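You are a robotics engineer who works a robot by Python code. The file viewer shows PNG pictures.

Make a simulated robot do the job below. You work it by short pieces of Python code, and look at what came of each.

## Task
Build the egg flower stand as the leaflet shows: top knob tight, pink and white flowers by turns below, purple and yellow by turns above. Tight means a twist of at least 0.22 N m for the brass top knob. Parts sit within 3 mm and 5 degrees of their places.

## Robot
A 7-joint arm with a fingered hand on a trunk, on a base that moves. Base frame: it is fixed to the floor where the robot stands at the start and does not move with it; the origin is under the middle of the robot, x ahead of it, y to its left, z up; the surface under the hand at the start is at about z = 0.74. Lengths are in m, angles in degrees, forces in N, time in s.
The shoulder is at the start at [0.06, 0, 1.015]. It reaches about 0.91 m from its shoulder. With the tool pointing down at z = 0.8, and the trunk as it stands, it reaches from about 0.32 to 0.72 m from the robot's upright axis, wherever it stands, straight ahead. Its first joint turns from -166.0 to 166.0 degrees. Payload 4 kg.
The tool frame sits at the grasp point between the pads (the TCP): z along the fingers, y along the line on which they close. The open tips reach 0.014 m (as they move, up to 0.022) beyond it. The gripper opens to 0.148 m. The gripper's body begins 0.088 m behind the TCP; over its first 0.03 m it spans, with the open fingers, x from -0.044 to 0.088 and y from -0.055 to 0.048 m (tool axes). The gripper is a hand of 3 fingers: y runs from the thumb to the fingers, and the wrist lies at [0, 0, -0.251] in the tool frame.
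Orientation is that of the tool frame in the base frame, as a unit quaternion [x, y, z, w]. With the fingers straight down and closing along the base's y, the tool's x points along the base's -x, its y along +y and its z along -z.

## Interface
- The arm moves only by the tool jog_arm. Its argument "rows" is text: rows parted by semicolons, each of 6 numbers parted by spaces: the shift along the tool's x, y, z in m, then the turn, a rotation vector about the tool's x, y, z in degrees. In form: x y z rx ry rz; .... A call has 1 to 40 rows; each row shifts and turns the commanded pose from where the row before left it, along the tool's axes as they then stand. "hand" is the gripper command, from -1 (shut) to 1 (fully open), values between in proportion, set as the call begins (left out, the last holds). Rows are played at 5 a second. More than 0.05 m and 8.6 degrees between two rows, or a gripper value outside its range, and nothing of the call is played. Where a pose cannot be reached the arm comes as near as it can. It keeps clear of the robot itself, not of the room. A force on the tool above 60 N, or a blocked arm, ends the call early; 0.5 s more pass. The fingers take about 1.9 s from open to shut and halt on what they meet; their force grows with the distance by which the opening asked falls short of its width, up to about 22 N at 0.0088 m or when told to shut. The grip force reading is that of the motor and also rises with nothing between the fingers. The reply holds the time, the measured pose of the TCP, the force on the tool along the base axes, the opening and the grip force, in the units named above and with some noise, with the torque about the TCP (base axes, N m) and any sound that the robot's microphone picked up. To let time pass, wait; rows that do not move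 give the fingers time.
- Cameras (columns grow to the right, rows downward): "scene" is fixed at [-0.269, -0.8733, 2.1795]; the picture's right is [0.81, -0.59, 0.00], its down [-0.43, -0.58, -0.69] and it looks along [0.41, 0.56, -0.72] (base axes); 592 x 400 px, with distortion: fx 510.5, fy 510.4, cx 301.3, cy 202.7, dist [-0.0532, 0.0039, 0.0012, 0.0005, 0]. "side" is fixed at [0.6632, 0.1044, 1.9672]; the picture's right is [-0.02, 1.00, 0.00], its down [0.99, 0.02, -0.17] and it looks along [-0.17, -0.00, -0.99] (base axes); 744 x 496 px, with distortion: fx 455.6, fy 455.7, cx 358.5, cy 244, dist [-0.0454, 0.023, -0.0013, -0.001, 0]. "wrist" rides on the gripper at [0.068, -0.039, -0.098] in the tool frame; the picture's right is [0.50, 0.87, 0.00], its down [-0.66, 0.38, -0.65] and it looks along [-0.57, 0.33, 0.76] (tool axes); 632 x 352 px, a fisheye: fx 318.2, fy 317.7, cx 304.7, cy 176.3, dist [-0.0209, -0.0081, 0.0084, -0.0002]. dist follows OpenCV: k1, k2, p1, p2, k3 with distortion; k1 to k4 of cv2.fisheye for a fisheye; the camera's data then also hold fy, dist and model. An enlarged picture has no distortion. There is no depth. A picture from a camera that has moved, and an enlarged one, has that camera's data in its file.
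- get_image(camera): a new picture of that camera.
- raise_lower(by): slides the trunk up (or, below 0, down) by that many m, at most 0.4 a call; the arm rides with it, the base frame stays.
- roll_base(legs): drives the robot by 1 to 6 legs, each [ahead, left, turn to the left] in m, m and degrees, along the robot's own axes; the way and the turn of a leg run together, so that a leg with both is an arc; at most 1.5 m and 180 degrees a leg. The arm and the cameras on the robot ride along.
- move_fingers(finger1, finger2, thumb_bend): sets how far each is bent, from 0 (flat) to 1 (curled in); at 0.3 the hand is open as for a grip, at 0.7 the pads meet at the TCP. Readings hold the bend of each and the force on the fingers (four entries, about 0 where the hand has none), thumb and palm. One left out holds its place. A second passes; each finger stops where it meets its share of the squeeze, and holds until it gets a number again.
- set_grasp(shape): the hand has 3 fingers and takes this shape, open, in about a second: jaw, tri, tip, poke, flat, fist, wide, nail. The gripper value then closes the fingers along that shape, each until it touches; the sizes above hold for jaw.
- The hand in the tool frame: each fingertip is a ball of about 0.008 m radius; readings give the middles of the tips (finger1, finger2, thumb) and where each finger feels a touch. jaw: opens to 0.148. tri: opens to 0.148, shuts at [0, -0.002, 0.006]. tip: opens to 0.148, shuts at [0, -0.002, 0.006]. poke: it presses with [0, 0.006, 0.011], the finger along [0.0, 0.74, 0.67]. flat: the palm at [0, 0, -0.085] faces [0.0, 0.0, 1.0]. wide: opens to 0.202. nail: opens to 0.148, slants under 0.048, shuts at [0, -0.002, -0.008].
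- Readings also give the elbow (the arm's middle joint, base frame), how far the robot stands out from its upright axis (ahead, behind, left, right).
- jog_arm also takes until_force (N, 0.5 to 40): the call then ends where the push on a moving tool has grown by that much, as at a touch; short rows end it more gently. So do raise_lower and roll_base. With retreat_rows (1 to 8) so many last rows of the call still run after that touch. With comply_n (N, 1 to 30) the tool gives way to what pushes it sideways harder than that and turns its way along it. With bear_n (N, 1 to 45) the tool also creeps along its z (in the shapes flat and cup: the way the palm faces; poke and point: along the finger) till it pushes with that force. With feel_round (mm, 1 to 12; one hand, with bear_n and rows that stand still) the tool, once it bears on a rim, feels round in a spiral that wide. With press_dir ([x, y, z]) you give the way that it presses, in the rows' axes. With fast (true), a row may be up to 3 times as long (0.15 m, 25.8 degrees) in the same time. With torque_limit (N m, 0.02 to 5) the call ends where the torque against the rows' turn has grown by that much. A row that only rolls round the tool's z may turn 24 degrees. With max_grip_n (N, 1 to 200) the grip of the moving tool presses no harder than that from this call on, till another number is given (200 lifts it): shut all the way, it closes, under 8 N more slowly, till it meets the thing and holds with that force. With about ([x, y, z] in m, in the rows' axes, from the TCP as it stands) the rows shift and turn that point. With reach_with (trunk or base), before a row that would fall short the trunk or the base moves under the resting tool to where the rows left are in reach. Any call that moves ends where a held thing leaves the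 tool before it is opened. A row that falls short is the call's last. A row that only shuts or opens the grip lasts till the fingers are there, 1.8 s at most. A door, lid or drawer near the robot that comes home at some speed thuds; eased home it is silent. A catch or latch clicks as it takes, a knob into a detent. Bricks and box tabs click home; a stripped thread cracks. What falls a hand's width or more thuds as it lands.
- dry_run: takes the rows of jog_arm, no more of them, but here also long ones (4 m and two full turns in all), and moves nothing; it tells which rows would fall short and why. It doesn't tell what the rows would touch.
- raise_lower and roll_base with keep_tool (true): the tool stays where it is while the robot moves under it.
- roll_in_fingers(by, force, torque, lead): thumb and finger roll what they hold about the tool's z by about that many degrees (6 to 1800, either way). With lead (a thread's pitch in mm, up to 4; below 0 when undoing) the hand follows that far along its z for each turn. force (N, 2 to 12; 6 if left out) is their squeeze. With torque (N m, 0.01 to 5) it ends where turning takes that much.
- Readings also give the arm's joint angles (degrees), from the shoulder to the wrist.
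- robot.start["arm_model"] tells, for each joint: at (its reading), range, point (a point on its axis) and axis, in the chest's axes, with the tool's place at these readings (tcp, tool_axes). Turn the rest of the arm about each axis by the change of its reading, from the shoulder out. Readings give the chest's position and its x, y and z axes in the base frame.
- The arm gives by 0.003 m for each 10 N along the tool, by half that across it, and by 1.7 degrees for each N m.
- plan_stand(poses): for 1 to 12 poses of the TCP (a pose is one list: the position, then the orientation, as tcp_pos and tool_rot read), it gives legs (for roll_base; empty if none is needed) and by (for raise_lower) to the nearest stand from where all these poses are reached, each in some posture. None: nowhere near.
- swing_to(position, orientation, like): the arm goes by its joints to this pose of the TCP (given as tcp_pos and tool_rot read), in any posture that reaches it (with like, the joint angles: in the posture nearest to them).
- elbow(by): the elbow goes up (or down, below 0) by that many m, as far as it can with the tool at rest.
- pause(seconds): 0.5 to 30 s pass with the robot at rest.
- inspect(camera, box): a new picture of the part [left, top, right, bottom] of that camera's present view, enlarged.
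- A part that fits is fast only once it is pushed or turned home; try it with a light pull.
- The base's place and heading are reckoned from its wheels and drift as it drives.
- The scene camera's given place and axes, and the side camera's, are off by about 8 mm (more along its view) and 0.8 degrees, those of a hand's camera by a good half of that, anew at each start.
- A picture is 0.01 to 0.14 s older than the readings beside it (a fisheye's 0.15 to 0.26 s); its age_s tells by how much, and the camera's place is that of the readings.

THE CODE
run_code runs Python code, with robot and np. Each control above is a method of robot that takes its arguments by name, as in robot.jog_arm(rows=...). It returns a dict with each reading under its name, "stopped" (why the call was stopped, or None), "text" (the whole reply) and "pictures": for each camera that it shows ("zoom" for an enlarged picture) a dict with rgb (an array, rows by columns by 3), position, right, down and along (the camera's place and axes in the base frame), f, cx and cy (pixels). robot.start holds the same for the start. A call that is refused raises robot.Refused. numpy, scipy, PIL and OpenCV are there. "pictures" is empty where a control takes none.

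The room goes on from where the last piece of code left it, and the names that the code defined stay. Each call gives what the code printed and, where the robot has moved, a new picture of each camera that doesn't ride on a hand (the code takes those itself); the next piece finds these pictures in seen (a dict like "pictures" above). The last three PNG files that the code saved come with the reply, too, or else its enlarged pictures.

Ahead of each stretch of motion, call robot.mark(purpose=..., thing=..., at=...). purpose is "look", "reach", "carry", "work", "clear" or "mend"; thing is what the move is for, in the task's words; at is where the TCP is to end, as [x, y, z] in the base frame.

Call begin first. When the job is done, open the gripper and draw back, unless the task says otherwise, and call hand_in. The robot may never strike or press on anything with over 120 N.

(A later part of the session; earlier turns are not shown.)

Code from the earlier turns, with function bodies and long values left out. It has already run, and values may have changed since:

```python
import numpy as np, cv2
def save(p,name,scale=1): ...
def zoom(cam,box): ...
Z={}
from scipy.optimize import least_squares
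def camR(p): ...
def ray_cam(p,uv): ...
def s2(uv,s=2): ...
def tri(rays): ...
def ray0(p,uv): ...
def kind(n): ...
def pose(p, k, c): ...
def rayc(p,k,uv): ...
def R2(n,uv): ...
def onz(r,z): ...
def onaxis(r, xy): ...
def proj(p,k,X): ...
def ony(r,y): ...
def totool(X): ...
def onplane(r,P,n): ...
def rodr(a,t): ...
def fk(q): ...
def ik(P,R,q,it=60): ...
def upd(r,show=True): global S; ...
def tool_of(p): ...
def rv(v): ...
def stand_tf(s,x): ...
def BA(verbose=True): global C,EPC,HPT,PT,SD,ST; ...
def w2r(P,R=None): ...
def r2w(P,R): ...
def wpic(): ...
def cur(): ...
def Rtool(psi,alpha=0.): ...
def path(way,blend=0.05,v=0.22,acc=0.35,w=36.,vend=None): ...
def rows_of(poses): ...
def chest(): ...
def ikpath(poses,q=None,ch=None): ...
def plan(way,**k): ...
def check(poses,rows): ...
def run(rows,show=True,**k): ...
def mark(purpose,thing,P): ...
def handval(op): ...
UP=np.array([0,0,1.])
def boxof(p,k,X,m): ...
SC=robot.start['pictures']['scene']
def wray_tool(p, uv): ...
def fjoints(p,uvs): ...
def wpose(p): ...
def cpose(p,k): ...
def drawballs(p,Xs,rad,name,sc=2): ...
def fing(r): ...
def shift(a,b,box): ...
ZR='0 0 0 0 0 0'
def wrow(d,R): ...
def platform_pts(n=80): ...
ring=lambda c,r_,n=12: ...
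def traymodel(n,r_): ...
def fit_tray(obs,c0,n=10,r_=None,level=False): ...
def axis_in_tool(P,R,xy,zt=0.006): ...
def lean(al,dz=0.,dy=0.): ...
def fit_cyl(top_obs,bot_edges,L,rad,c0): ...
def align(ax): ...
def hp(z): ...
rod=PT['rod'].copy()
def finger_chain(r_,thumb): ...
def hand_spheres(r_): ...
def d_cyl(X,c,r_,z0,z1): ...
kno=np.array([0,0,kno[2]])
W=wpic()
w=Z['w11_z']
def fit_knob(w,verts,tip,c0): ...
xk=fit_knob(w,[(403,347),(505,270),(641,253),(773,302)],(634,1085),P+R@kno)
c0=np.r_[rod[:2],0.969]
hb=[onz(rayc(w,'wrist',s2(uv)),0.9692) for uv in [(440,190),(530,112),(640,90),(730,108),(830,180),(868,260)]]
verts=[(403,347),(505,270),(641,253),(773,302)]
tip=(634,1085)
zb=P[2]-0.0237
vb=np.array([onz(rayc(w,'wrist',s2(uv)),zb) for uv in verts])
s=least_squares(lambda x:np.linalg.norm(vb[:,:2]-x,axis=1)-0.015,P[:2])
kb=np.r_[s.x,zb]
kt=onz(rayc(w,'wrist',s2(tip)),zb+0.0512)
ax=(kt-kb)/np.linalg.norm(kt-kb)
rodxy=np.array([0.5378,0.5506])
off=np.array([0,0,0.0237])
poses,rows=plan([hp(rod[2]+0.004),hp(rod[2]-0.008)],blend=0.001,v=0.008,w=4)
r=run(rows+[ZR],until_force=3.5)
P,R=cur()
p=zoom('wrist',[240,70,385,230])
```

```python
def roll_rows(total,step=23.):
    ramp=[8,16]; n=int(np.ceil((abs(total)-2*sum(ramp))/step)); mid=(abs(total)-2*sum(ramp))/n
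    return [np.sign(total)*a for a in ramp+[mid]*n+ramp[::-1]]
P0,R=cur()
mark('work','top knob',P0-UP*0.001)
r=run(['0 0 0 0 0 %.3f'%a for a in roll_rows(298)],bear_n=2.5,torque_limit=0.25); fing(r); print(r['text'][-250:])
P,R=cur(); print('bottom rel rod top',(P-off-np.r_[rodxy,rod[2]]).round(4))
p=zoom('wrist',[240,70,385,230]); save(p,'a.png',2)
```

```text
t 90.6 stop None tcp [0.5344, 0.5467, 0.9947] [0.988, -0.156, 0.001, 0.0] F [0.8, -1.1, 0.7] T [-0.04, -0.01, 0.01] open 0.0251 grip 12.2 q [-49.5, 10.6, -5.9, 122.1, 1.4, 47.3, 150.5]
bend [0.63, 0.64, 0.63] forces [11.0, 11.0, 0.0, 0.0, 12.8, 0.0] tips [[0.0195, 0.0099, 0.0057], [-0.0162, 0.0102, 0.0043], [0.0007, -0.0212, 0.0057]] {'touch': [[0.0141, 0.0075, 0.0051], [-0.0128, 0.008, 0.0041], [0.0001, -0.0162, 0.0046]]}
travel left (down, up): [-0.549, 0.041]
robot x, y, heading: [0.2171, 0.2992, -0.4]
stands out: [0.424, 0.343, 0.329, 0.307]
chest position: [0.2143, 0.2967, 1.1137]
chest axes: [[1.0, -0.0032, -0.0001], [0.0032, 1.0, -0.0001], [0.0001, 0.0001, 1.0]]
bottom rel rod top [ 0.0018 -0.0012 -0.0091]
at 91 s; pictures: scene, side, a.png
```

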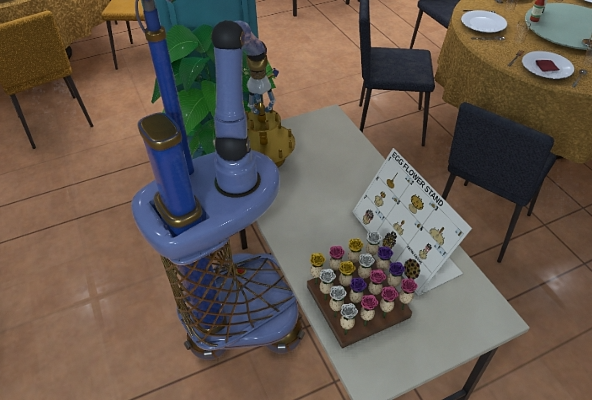

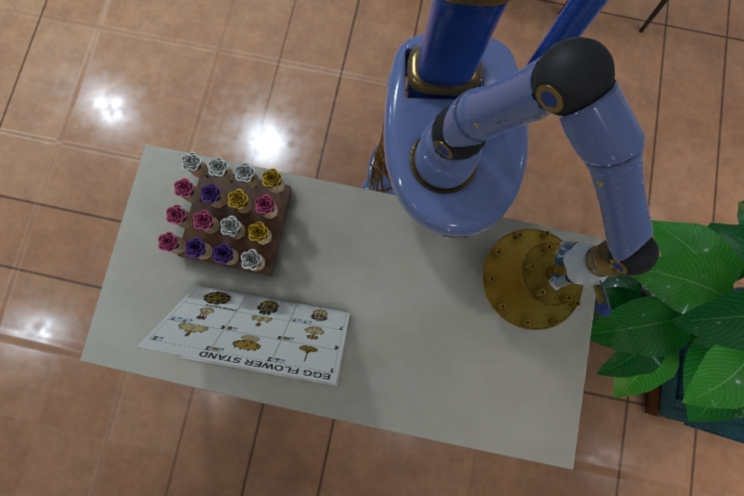

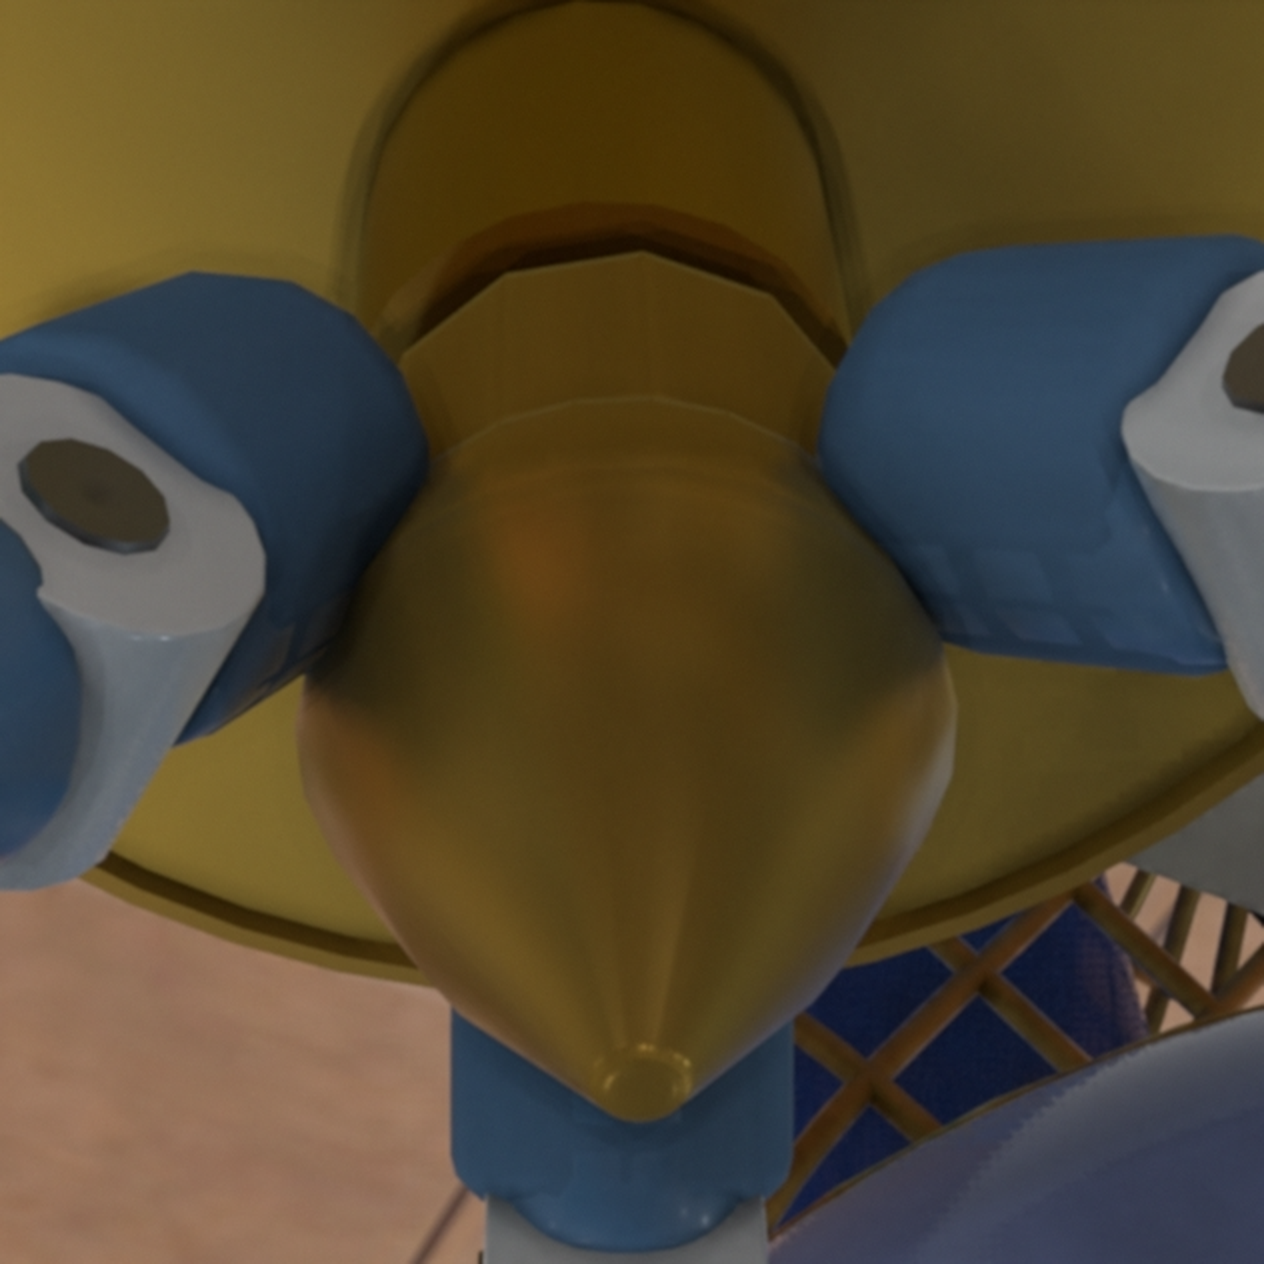

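```python
kbox=boxof(SC,'scene',[rod-UP*0.045,rod+UP*0.045],2)
def knobview(name):
    p=zoom('scene',kbox); save(p,name,2); return p
p=knobview('a.png'); print(p['f'],proj(p,'scene',[np.r_[rodxy,z] for z in (0.969,0.974,0.980)])*2+.5)
```

```text
7760.2 [[581.17719179 473.58797224]
 [578.55875093 442.03013432]
 [575.40400215 404.00863361]]
at 91 s; pictures: a.png
```

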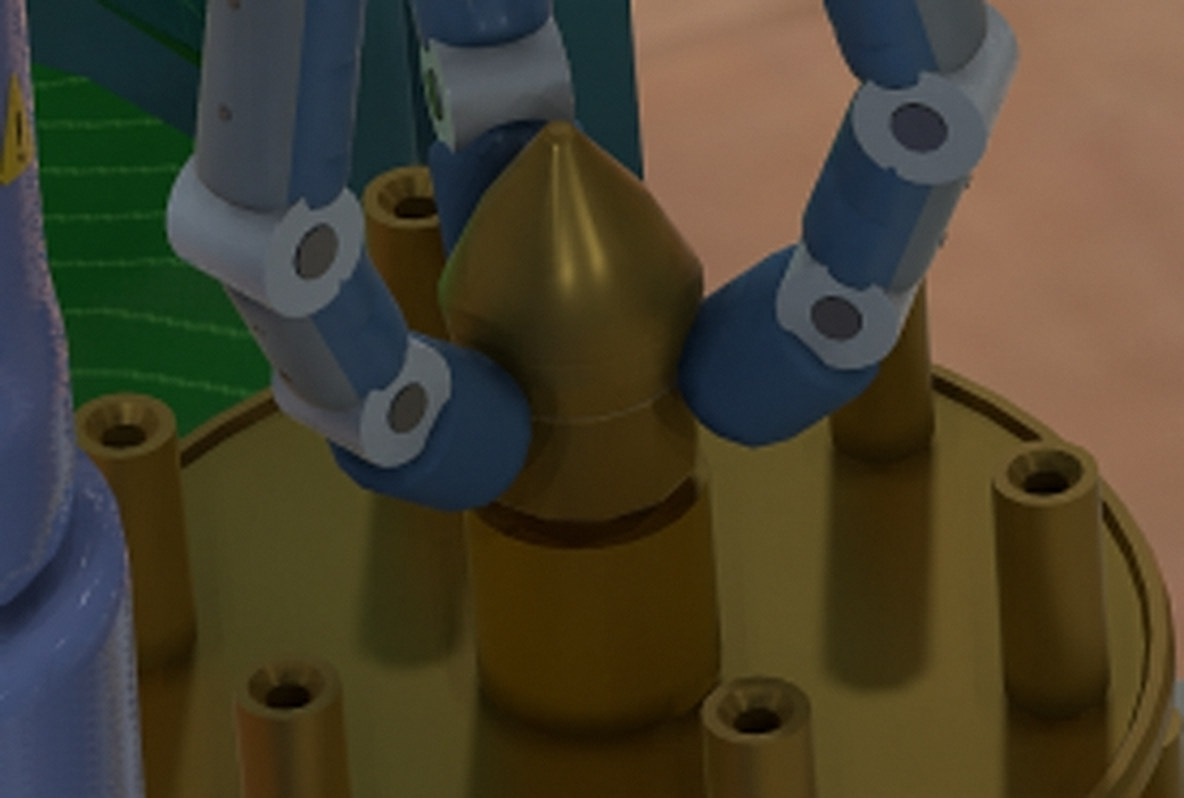

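```python
def psi_of(R): return np.degrees(np.arctan2(R[1,1],R[0,1]))
def backturn(total,z):
    P,R=cur(); a=np.array(roll_rows(-total)); cum=np.cumsum(a)/a.sum(); tg=np.r_[rodxy,z]; ps=psi_of(R)
    poses=[(P,R)]*2+[(P+(tg-P)*c,Rtool(ps+total*c)) for c in cum]
    # keep the rows pure rolls, with the small shift spread over them
    rows=[ZR]+[' '.join('%.5f'%x for x in Ra.T@(Pb-Pa))+' 0 0 %.3f'%aa for (Pa,Ra),(Pb,Rb),aa in zip(poses[1:-1],poses[2:],a)]
    return rows
mark('work','top knob',np.r_[rodxy,0.996])
rows=backturn(300,0.9965)
try:
    r=run(rows,hand=handval(0.044))
except robot.Refused as e:
    print('refused',e)
else:
    P,R=cur(); print((P-np.r_[rodxy,0.9965]).round(4)); knobview('a.png')
```

```text
t 95.3 stop None tcp [0.5332, 0.5461, 0.9955] [0.781, -0.624, -0.001, -0.001] F [0.1, -0.1, -0.5] T [0.01, -0.03, 0.02] open 0.0423 grip 0.1 q [-12.7, 12.5, 35.0, 122.2, -9.6, 47.8, -139.3]
[-0.0009  0.0004 -0.0007]
at 95 s; pictures: scene, side, a.png
```

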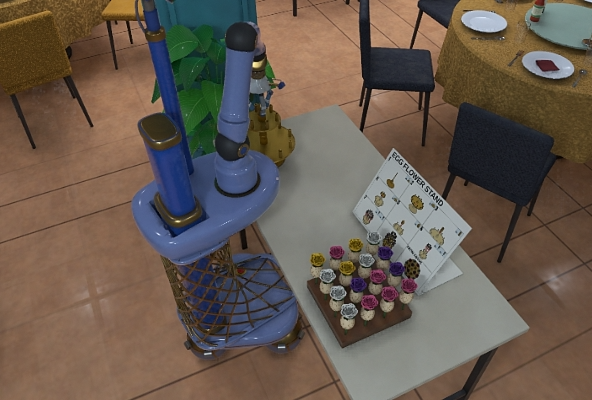

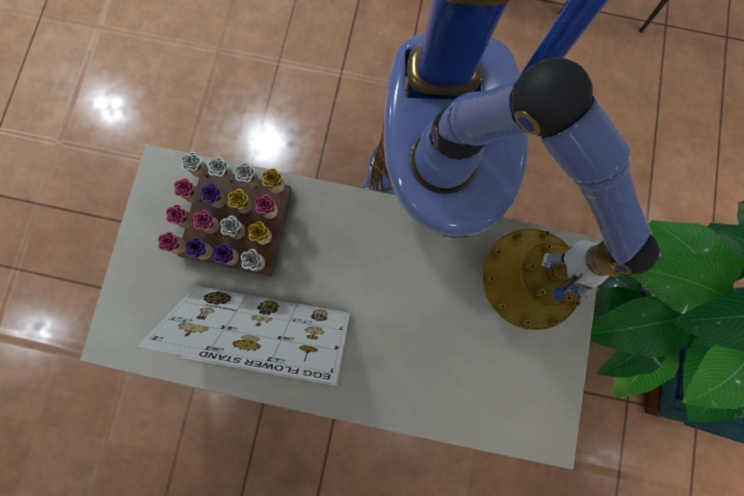

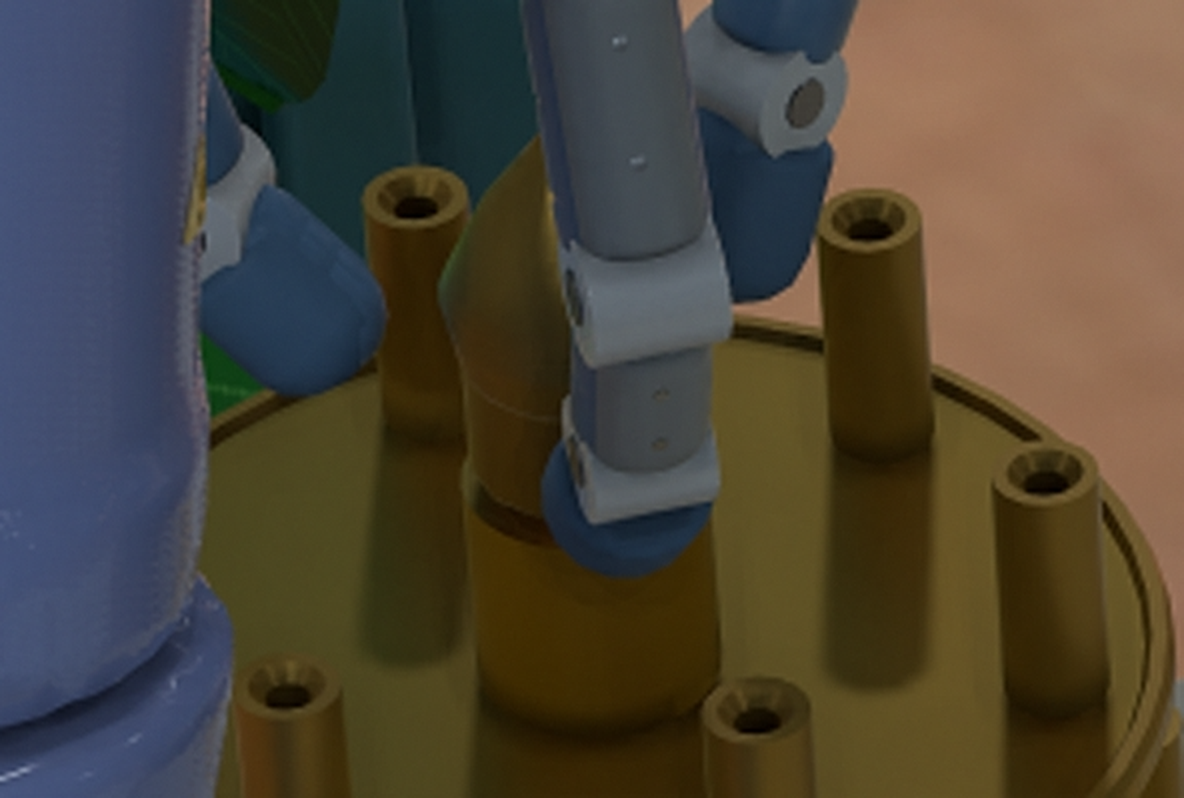

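```python
def stroke(total=300,lim=0.12):
    r=run([ZR]*6,hand=-1,max_grip_n=12,show=False); print('grip',r['finger_force'],r['ft_force'])
    r=run(['0 0 0 0 0 %.3f'%a for a in roll_rows(total)],bear_n=2.0,torque_limit=lim); fing(r)
    P,R=cur(); print('tcp',(P-np.r_[rodxy,0.969]).round(4),'psi',psi_of(R)); return r
r=stroke(); knobview('a.png')
```

```text
grip 8.5 [-0.2, 1.0, 0.6]
t 100.5 stop None tcp [0.5329, 0.5465, 0.9916] [0.988, -0.156, 0.002, -0.001] F [-0.3, -5.3, 0.7] T [-0.02, -0.03, 0.04] open 0.0284 grip 12.4 q [-48.1, 10.7, -4.0, 122.7, 0.8, 46.5, 151.4]
bend [0.63, 0.65, 0.62] forces [10.9, 9.9, 0.0, 0.1, 9.6, 0.1] tips [[0.0189, 0.0108, 0.0047], [-0.0138, 0.0105, 0.0054], [0.0004, -0.0212, 0.0054]] {'touch': [[0.0144, 0.008, 0.0038], [-0.0117, 0.0068, 0.0046], [0.0002, -0.0173, 0.0038]]}
tcp [-0.0017 -0.0002  0.0237] psi -108.1239237049272
at 100 s; pictures: scene, side, a.png
```

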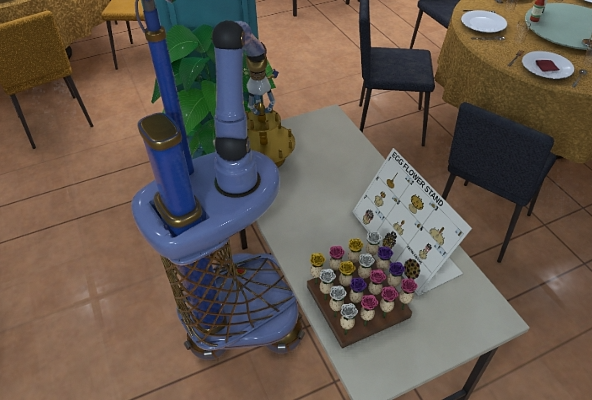

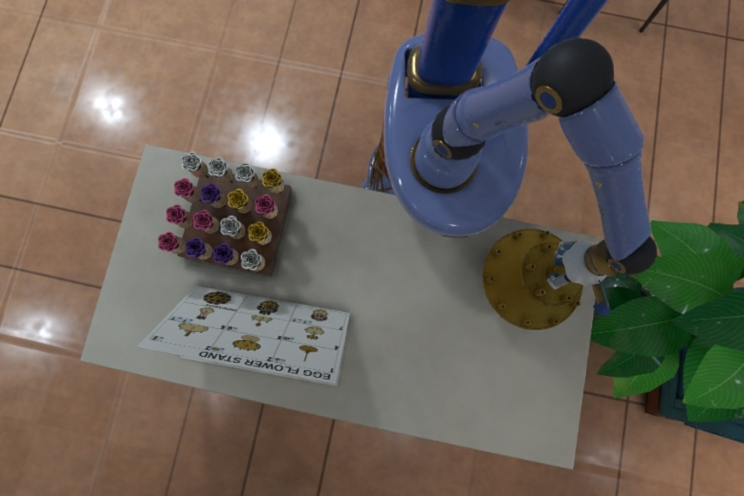

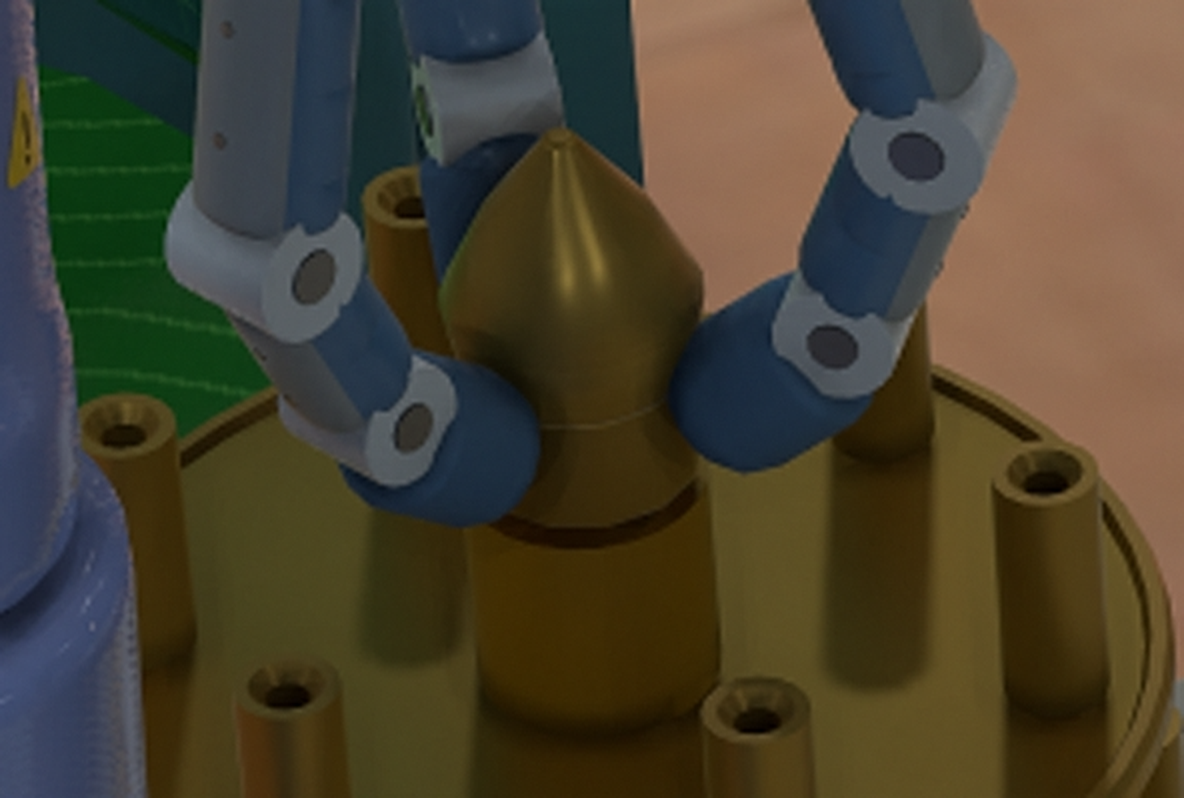

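```python
def regrip_stroke(z,total=300,lim=0.12,back=300):
    r=run(backturn(back,z),hand=handval(0.044),show=False)
    P,R=cur(); d=np.r_[rodxy,z]-P; print('off',d.round(4),r['joint angles'][6])
    r=run([wrow(d,R)]+[ZR]*5,hand=-1,max_grip_n=12,show=False); print('grip',r['finger_force'],r['ft_force'])
    r=run(['0 0 0 0 0 %.3f'%a for a in roll_rows(total)],bear_n=2.0,torque_limit=lim); fing(r)
    P,R=cur(); print('tcp',(P-np.r_[rodxy,0.969]).round(4),'psi',psi_of(R)); return r
r=regrip_stroke(0.9955); knobview('a.png')
```

```text
off [ 0.     -0.0005 -0.0007] -137.8
grip 12.1 [-3.5, 1.1, -0.7]
t 110.6 stop None tcp [0.5344, 0.5461, 0.9912] [0.988, -0.154, 0.0, -0.001] F [-2.8, -1.8, 0.8] T [-0.04, -0.01, 0.03] open 0.0286 grip 12.1 q [-46.6, 10.9, -2.7, 122.5, 0.6, 46.5, 151.1]
bend [0.63, 0.64, 0.62] forces [10.3, 11.2, 0.1, 0.0, 8.6, 0.0] tips [[0.0184, 0.0114, 0.0048], [-0.0161, 0.0105, 0.006], [-0.0005, -0.0217, 0.0049]] {'touch': [[0.014, 0.0077, 0.0036], [-0.0113, 0.0074, 0.0049], [0.0009, -0.0156, 0.0046]]}
tcp [-0.0006 -0.0003  0.0229] psi -107.92293491554024
at 111 s; pictures: scene, side, a.png
```

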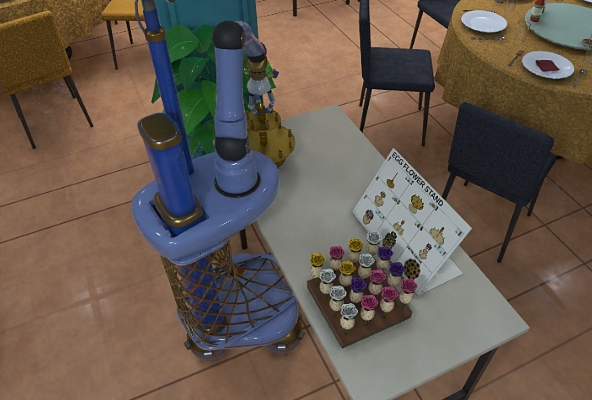

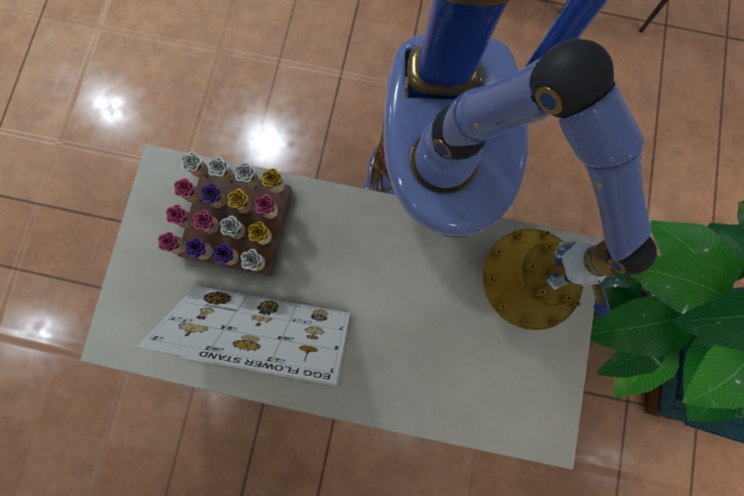

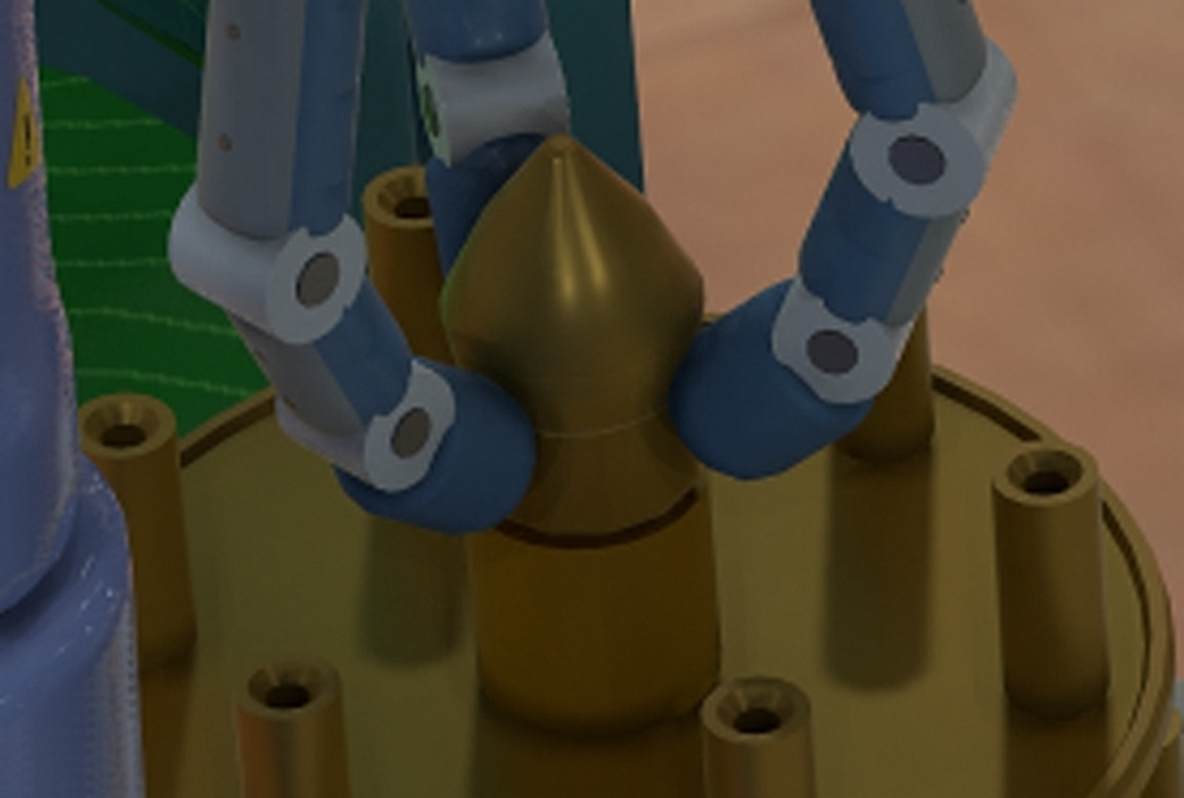

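```python
z=0.9945
r=run(backturn(305,z),hand=handval(0.044),show=False)
P,R=cur(); d=np.r_[rodxy+[-0.0004,-0.0002],z]-P; print('off',d.round(4),r['joint angles'][6])
r=run([wrow(d,R)]+[ZR]*5,hand=-1,max_grip_n=14,show=False); print('grip',r['finger_force'],r['ft_force'],r['wrist_torque'])
ang=[8,16,23,23,23,23,20,16]+[12]*12+[8]
r=run(['0 0 0 0 0 %.3f'%a for a in ang],bear_n=2.0,torque_limit=0.14); fing(r)
P,R=cur(); print('tcp',(P-np.r_[rodxy,0.969]).round(4),'psi',psi_of(R)); knobview('a.png')
```

```text
off [ 0.0017 -0.0006  0.0004] -141.8
grip 9.4 [1.1, 0.7, 0.7] [0.01, -0.01, -0.03]
t 121.4 stop None tcp [0.5355, 0.5451, 0.9916] [0.989, -0.145, 0.002, 0.0] F [-1.8, 0.2, 0.0] T [0.04, 0.01, 0.09] open 0.0266 grip 9.9 q [-45.7, 11.1, -1.9, 122.2, 0.5, 46.6, 149.9]
bend [0.64, 0.63, 0.63] forces [9.9, 11.9, 0.0, 0.0, 11.0, 0.0] tips [[0.0166, 0.0103, 0.0051], [-0.0176, 0.01, 0.006], [0.0, -0.0197, 0.0062]] {'touch': [[0.0124, 0.008, 0.0042], [-0.0135, 0.0071, 0.0054], [-0.002, -0.0159, 0.0054]]}
tcp [ 0.0004 -0.0012  0.0223] psi -106.81799808409879
at 121 s; pictures: scene, side, a.png
```

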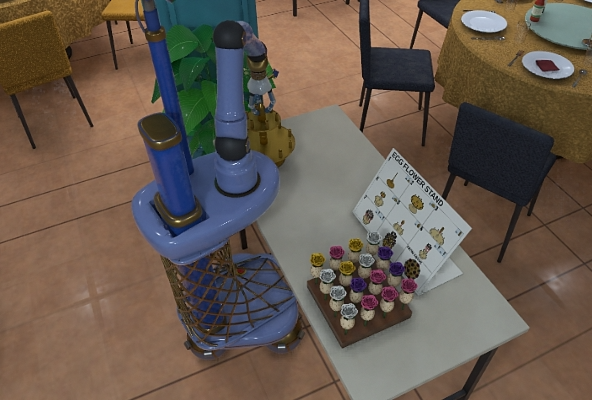

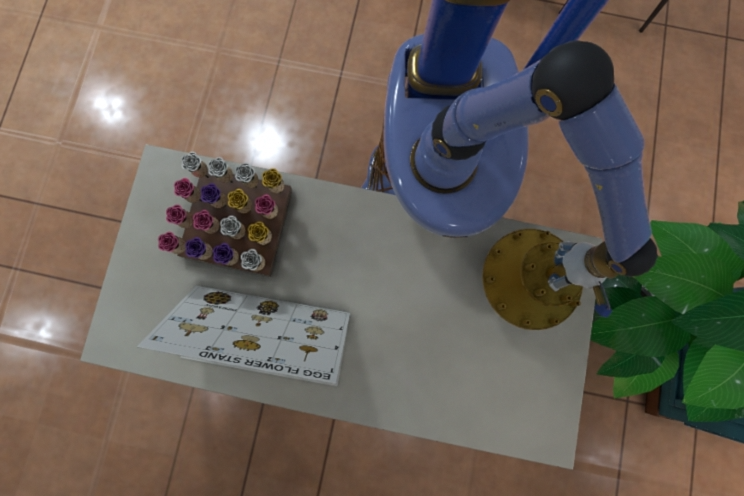

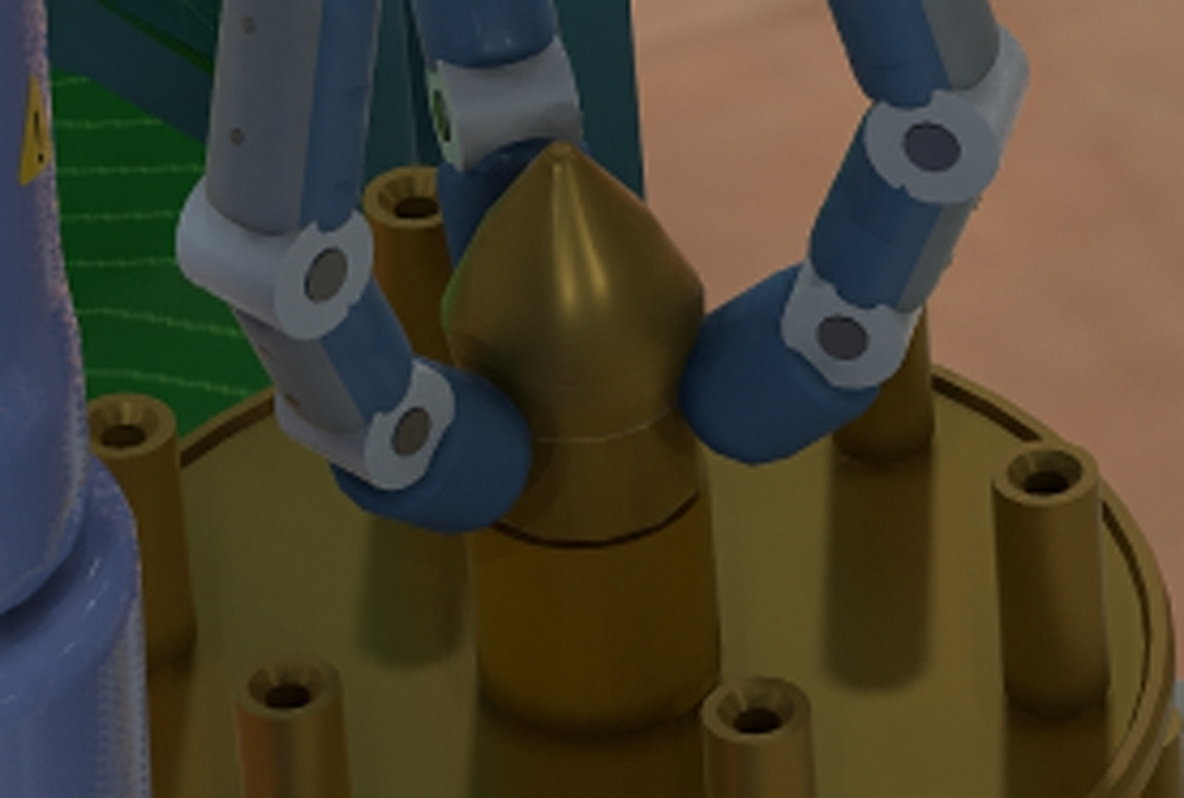

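```python
psi0=psi_of(R)
r=run([ZR]*3+['0 0 0 0 0 2.5']*9+[ZR]*2,max_grip_n=22,torque_limit=0.24); fing(r); print(r['text'][:260])
P,R=cur(); print('turned',psi0-psi_of(R)); knobview('a.png')
```

```text
t 125.1 stop None tcp [0.5361, 0.5465, 0.9898] [0.942, -0.335, 0.0, -0.001] F [-0.9, -0.6, 3.1] T [-0.02, 0.04, 0.03] open 0.0274 grip 19.2 q [-48.2, 11.3, -4.7, 122.3, 1.3, 46.5, 171.6]
bend [0.64, 0.63, 0.63] forces [14.6, 15.3, 0.1, 0.1, 15.1, 0.0] tips [[0.0166, 0.0103, 0.0051], [-0.0176, 0.0094, 0.0047], [-0.0004, -0.0205, 0.0055]] {'touch': [[0.0134, 0.0073, 0.004], [-0.0126, 0.0074, 0.0047], [0.0, -0.0153, 0.0039]]}
time: 125.1
tcp_pos: [0.5361, 0.5465, 0.9898]
tool_rot: [0.942, -0.335, 0.0, -0.001]
ft_force: [-0.9, -0.6, 3.1]
mean force: [-0.3, -0.32, 1.31]
wrist_torque: [-0.02, 0.04, 0.03]
opening: 0.0274
finger_force: 19.2
shape: jaw
bend: [0.64, 0.63, 0.63]
finger for
turned 22.469656540052384
at 125 s; pictures: scene, side, a.png
```

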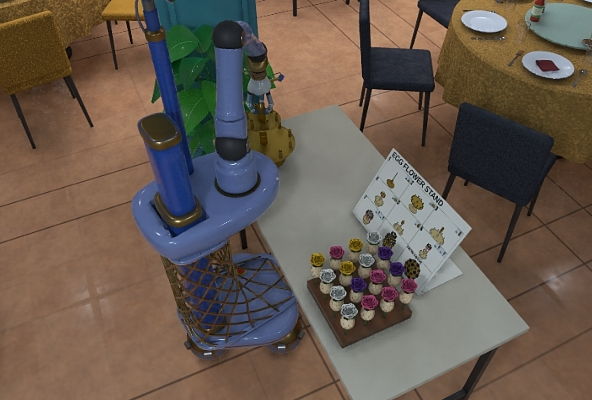

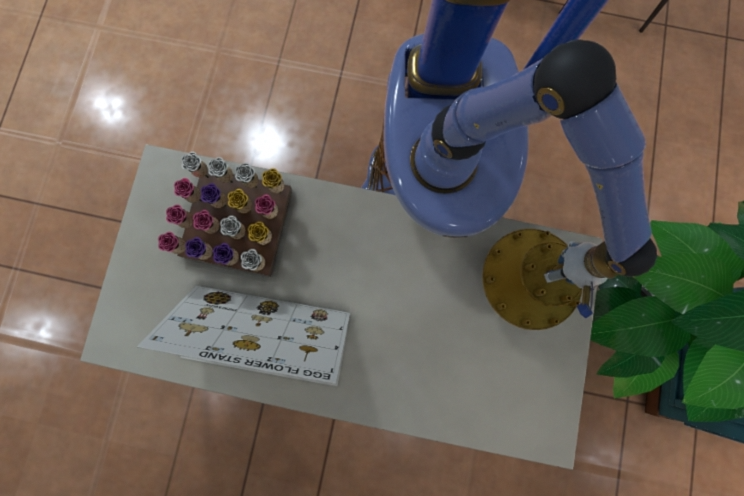

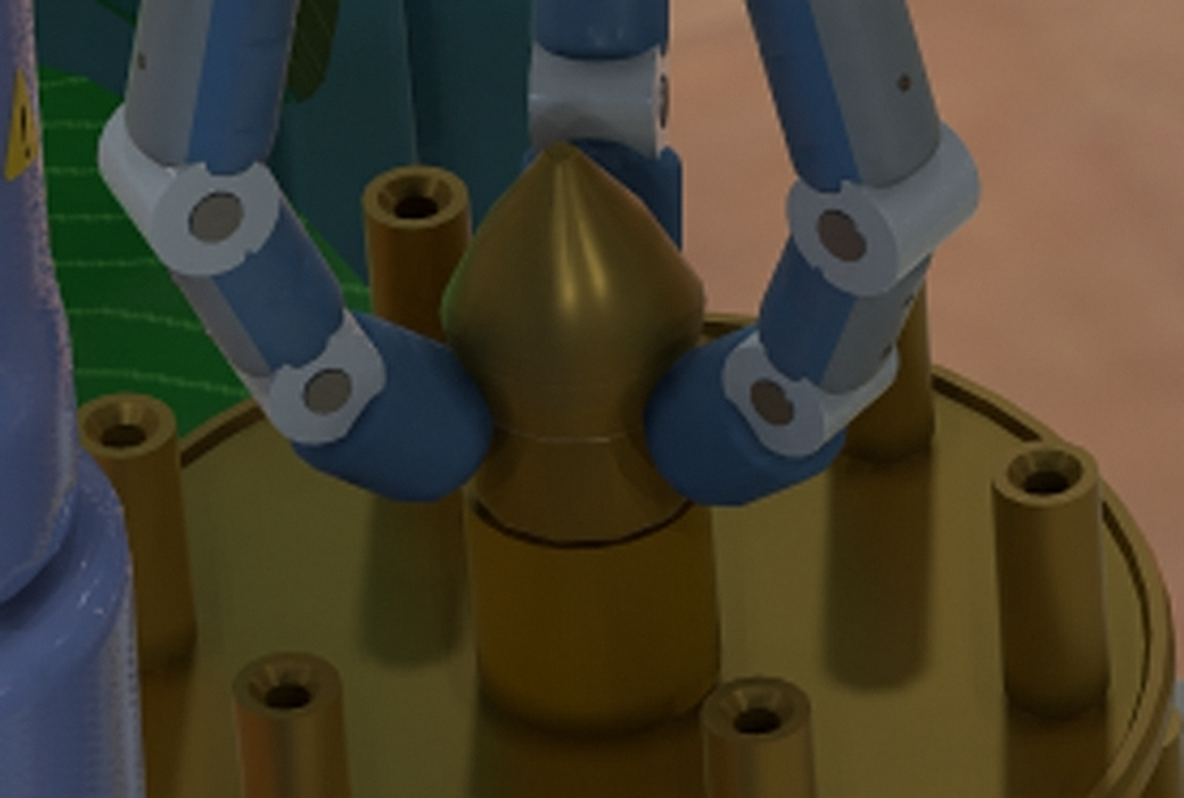

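```python
z=0.994
r=run(backturn(260,z),hand=handval(0.044),show=False)
P,R=cur(); d=np.r_[rodxy+[-0.0004,-0.0002],z]-P; print('off',d.round(4),r['joint angles'][6])
r=run([wrow(d,R)]+[ZR]*7,hand=-1,max_grip_n=22,show=False); print('grip',r['finger_force'],r['ft_force'],r['wrist_torque'])
P,R=cur(); psi0=psi_of(R)
r=run(['0 0 0 0 0 %.3f'%a for a in [3]+[5]*36],torque_limit=0.22); fing(r); print(r['text'][-200:])
P,R=cur(); print('turned',psi0-psi_of(R)); knobview('a.png')
```

```text
off [ 0.0003 -0.0002 -0.    ] -78.5
grip 14.7 [-0.2, -0.8, -2.0] [-0.01, -0.02, 0.0]
t 140.3 stop None tcp [0.5352, 0.5456, 0.9925] [0.946, 0.324, -0.002, 0.0] F [2.0, -1.8, -0.7] T [-0.08, -0.03, 0.03] open 0.0281 grip 22.3 q [-37.9, 11.1, 6.8, 122.1, -1.8, 47.0, 97.8]
bend [0.64, 0.64, 0.62] forces [20.1, 20.7, 0.1, 0.0, 20.0, 0.0] tips [[0.0171, 0.0114, 0.005], [-0.016, 0.012, 0.0065], [0.0003, -0.0212, 0.0053]] {'touch': [[0.0134, 0.0091, 0.0048], [-0.0129, 0.0092, 0.0049], [-0.0006, -0.0161, 0.0041]]}
, heading: [0.2171, 0.2992, -0.4]
stands out: [0.382, 0.343, 0.353, 0.307]
chest position: [0.2149, 0.2965, 1.1137]
chest axes: [[1.0, -0.0033, -0.0005], [0.0033, 1.0, -0.0001], [0.0005, 0.0001, 1.0]]
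turned 182.97436426586424
at 140 s; pictures: scene, side, a.png
```

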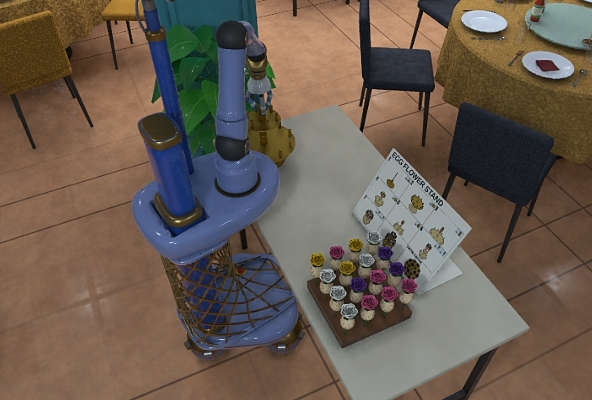

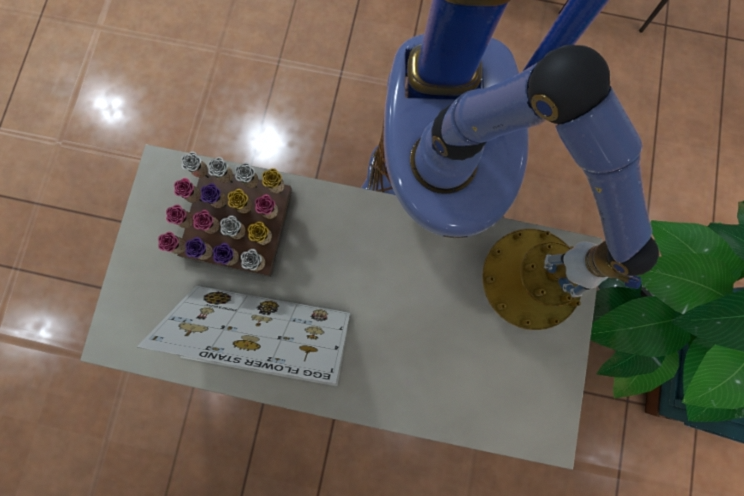

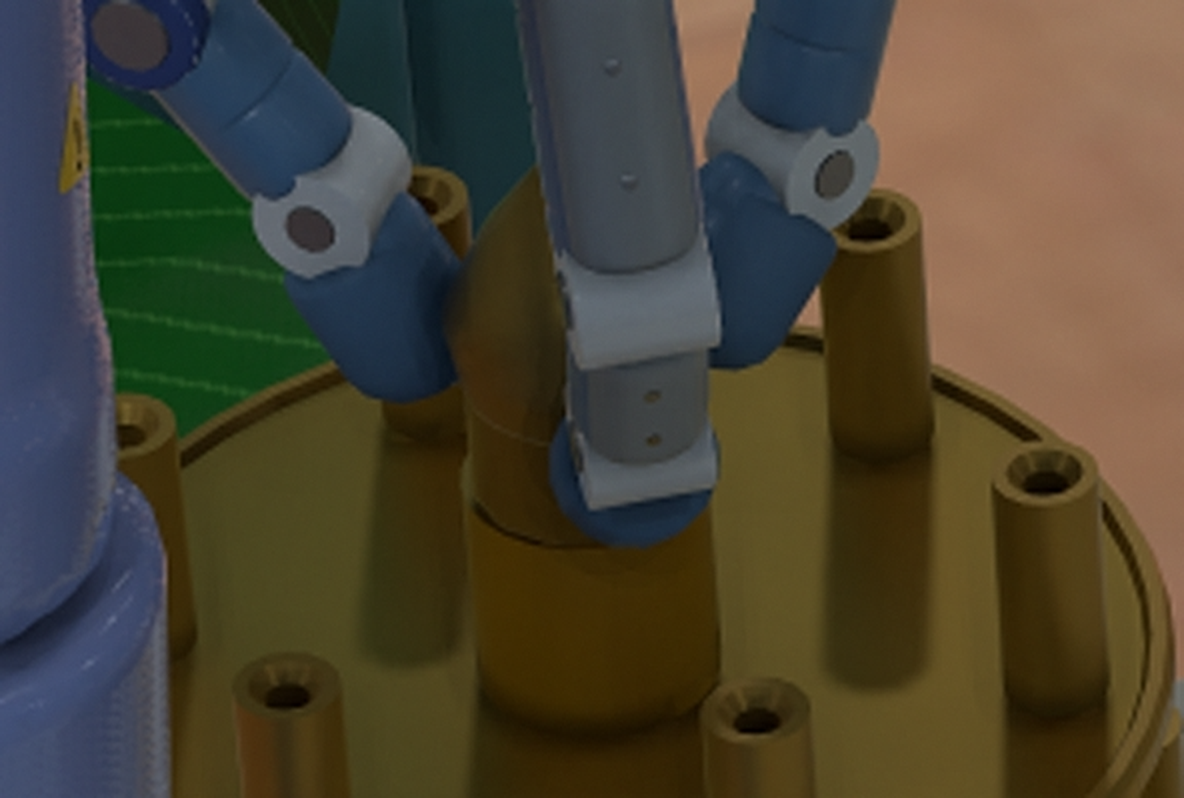

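```python
P,R=cur(); psi0=psi_of(R)
r=run(['0 0 0 0 0 %.3f'%a for a in [5]*15],torque_limit=0.22); fing(r); print(r['text'][-200:])
P,R=cur(); print('turned',psi0-psi_of(R)); knobview('a.png')
p=zoom('wrist',[240,70,385,230]); save(p,'b.png',1)
```

```text
t 143.7 stop None tcp [0.5339, 0.545, 0.992] [0.948, -0.319, 0.003, -0.001] F [2.1, -2.2, -1.9] T [-0.03, 0.02, 0.1] open 0.0278 grip 21.8 q [-46.2, 10.7, -2.1, 122.6, 0.1, 46.5, 171.2]
bend [0.64, 0.64, 0.62] forces [19.7, 20.0, 0.1, 0.0, 19.1, 0.0] tips [[0.0167, 0.0098, 0.0063], [-0.0159, 0.0104, 0.0049], [0.0003, -0.0212, 0.0053]] {'touch': [[0.0125, 0.0085, 0.0046], [-0.0115, 0.0073, 0.0048], [-0.0002, -0.0172, 0.0036]]}
, heading: [0.2171, 0.2992, -0.4]
stands out: [0.427, 0.343, 0.329, 0.307]
chest position: [0.2149, 0.2964, 1.1136]
chest axes: [[1.0, -0.0033, -0.0005], [0.0033, 1.0, -0.0001], [0.0005, 0.0001, 1.0]]
turned 75.19676260762512
at 144 s; pictures: scene, side, a.png, b.png
```

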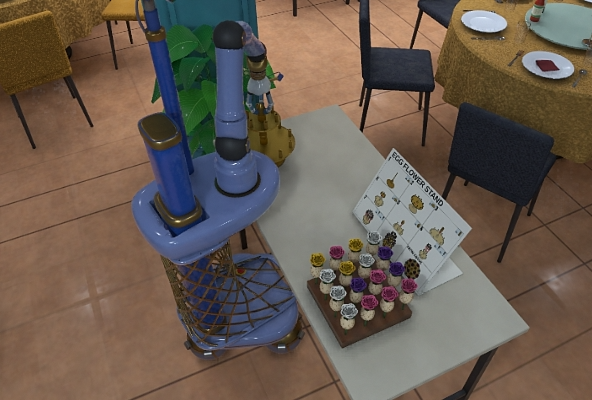

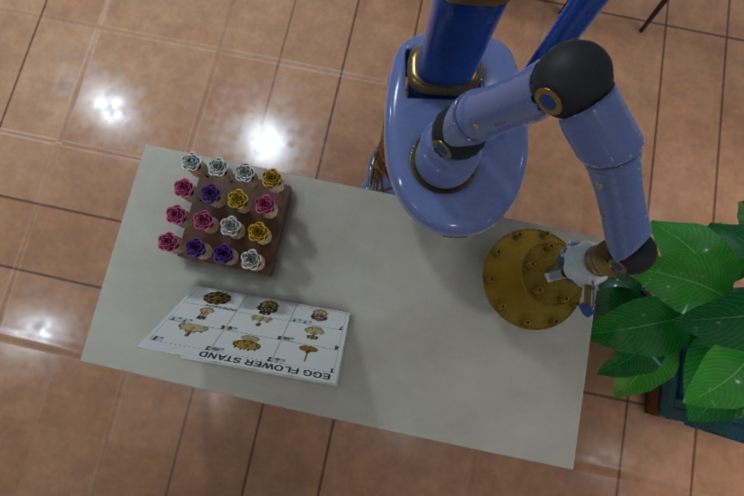

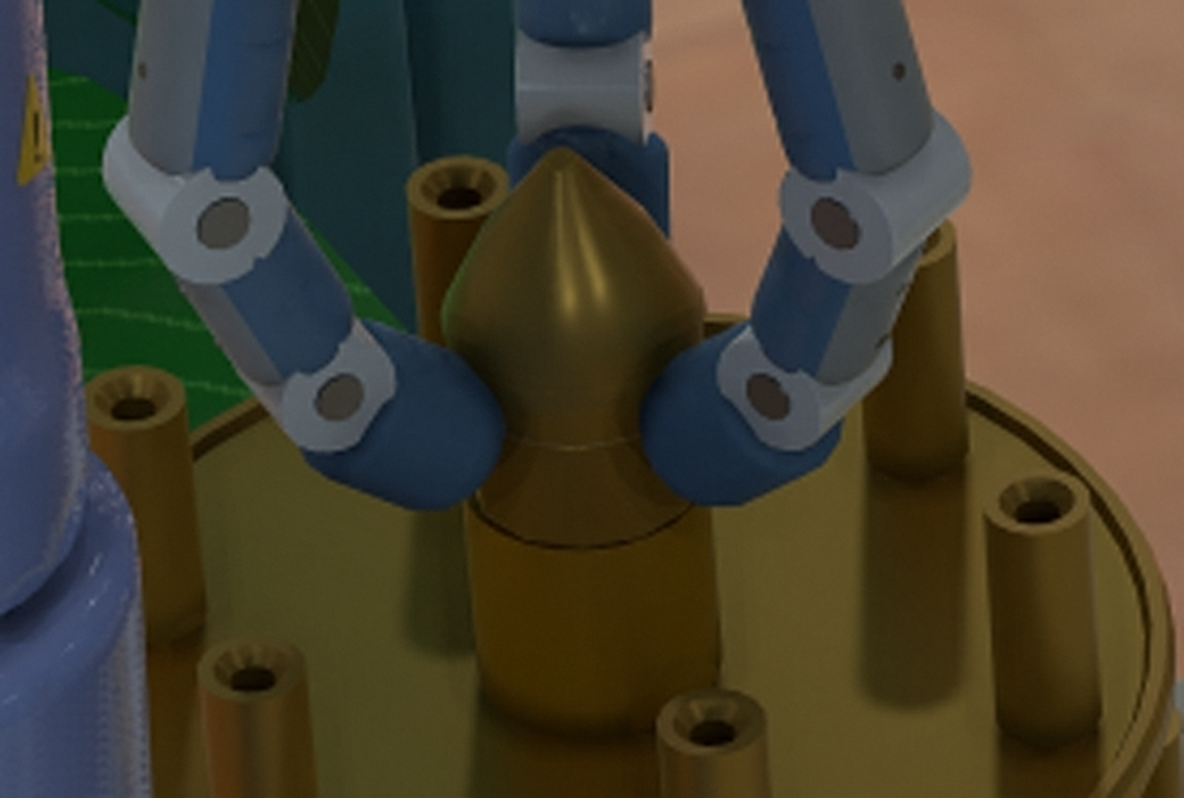

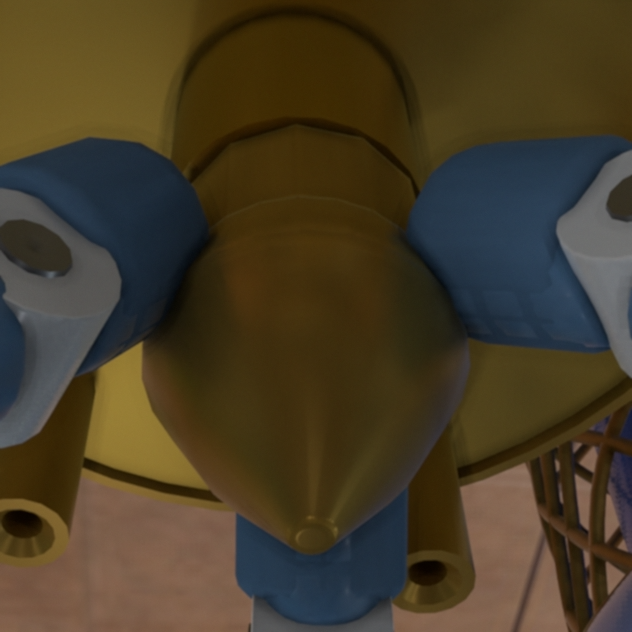

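```python
z=0.9935
r=run(backturn(180,z),hand=handval(0.044),show=False)
P,R=cur(); d=np.r_[rodxy+[-0.0002,-0.0004],z]-P; print('off',d.round(4),r['joint angles'][6])
r=run([wrow(d,R)]+[ZR]*7,hand=-1,max_grip_n=22,show=False); print('grip',r['finger_force'],r['ft_force'],r['wrist_torque'])
P,R=cur(); psi0=psi_of(R)
r=run(['0 0 0 0 0 %.3f'%a for a in [2]+[3]*38],torque_limit=0.27); fing(r); print(r['text'][-200:])
P,R=cur(); print('turned',psi0-psi_of(R)); knobview('a.png')
```

```text
off [ 0.0018 -0.0011 -0.0027] -3.9
grip 15.5 [0.5, -0.3, -0.2] [0.0, 0.0, 0.01]
t 156.8 stop stopped in row 18: the torque grew by the amount asked; the commanded pose is now the measured one tcp [0.5347, 0.546, 0.9913] [0.663, 0.749, 0.0, 0.001] F [-0.8, -0.4, 0.0] T [0.01, -0.01, 0.16] open 0.0295 grip 22.0 q [-31.2, 11.3, 14.1, 122.3, -4.0, 46.8, 40.6]
bend [0.64, 0.64, 0.62] forces [18.9, 21.1, 0.0, 0.1, 19.2, 0.0] tips [[0.0178, 0.0108, 0.0055], [-0.0171, 0.0102, 0.0047], [0.0005, -0.0202, 0.0053]] {'touch': [[0.0141, 0.009, 0.0036], [-0.0135, 0.0069, 0.004], [0.0012, -0.016, 0.0037]]}
0.2144, 0.2964, 1.1137]
chest axes: [[1.0, -0.0032, 0.0], [0.0032, 1.0, -0.0001], [0.0, 0.0001, 1.0]]
stopped in row 18: the torque grew by the amount asked; the commanded pose is now the measured one
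turned 45.849788420556976
at 157 s; pictures: scene, side, a.png
```

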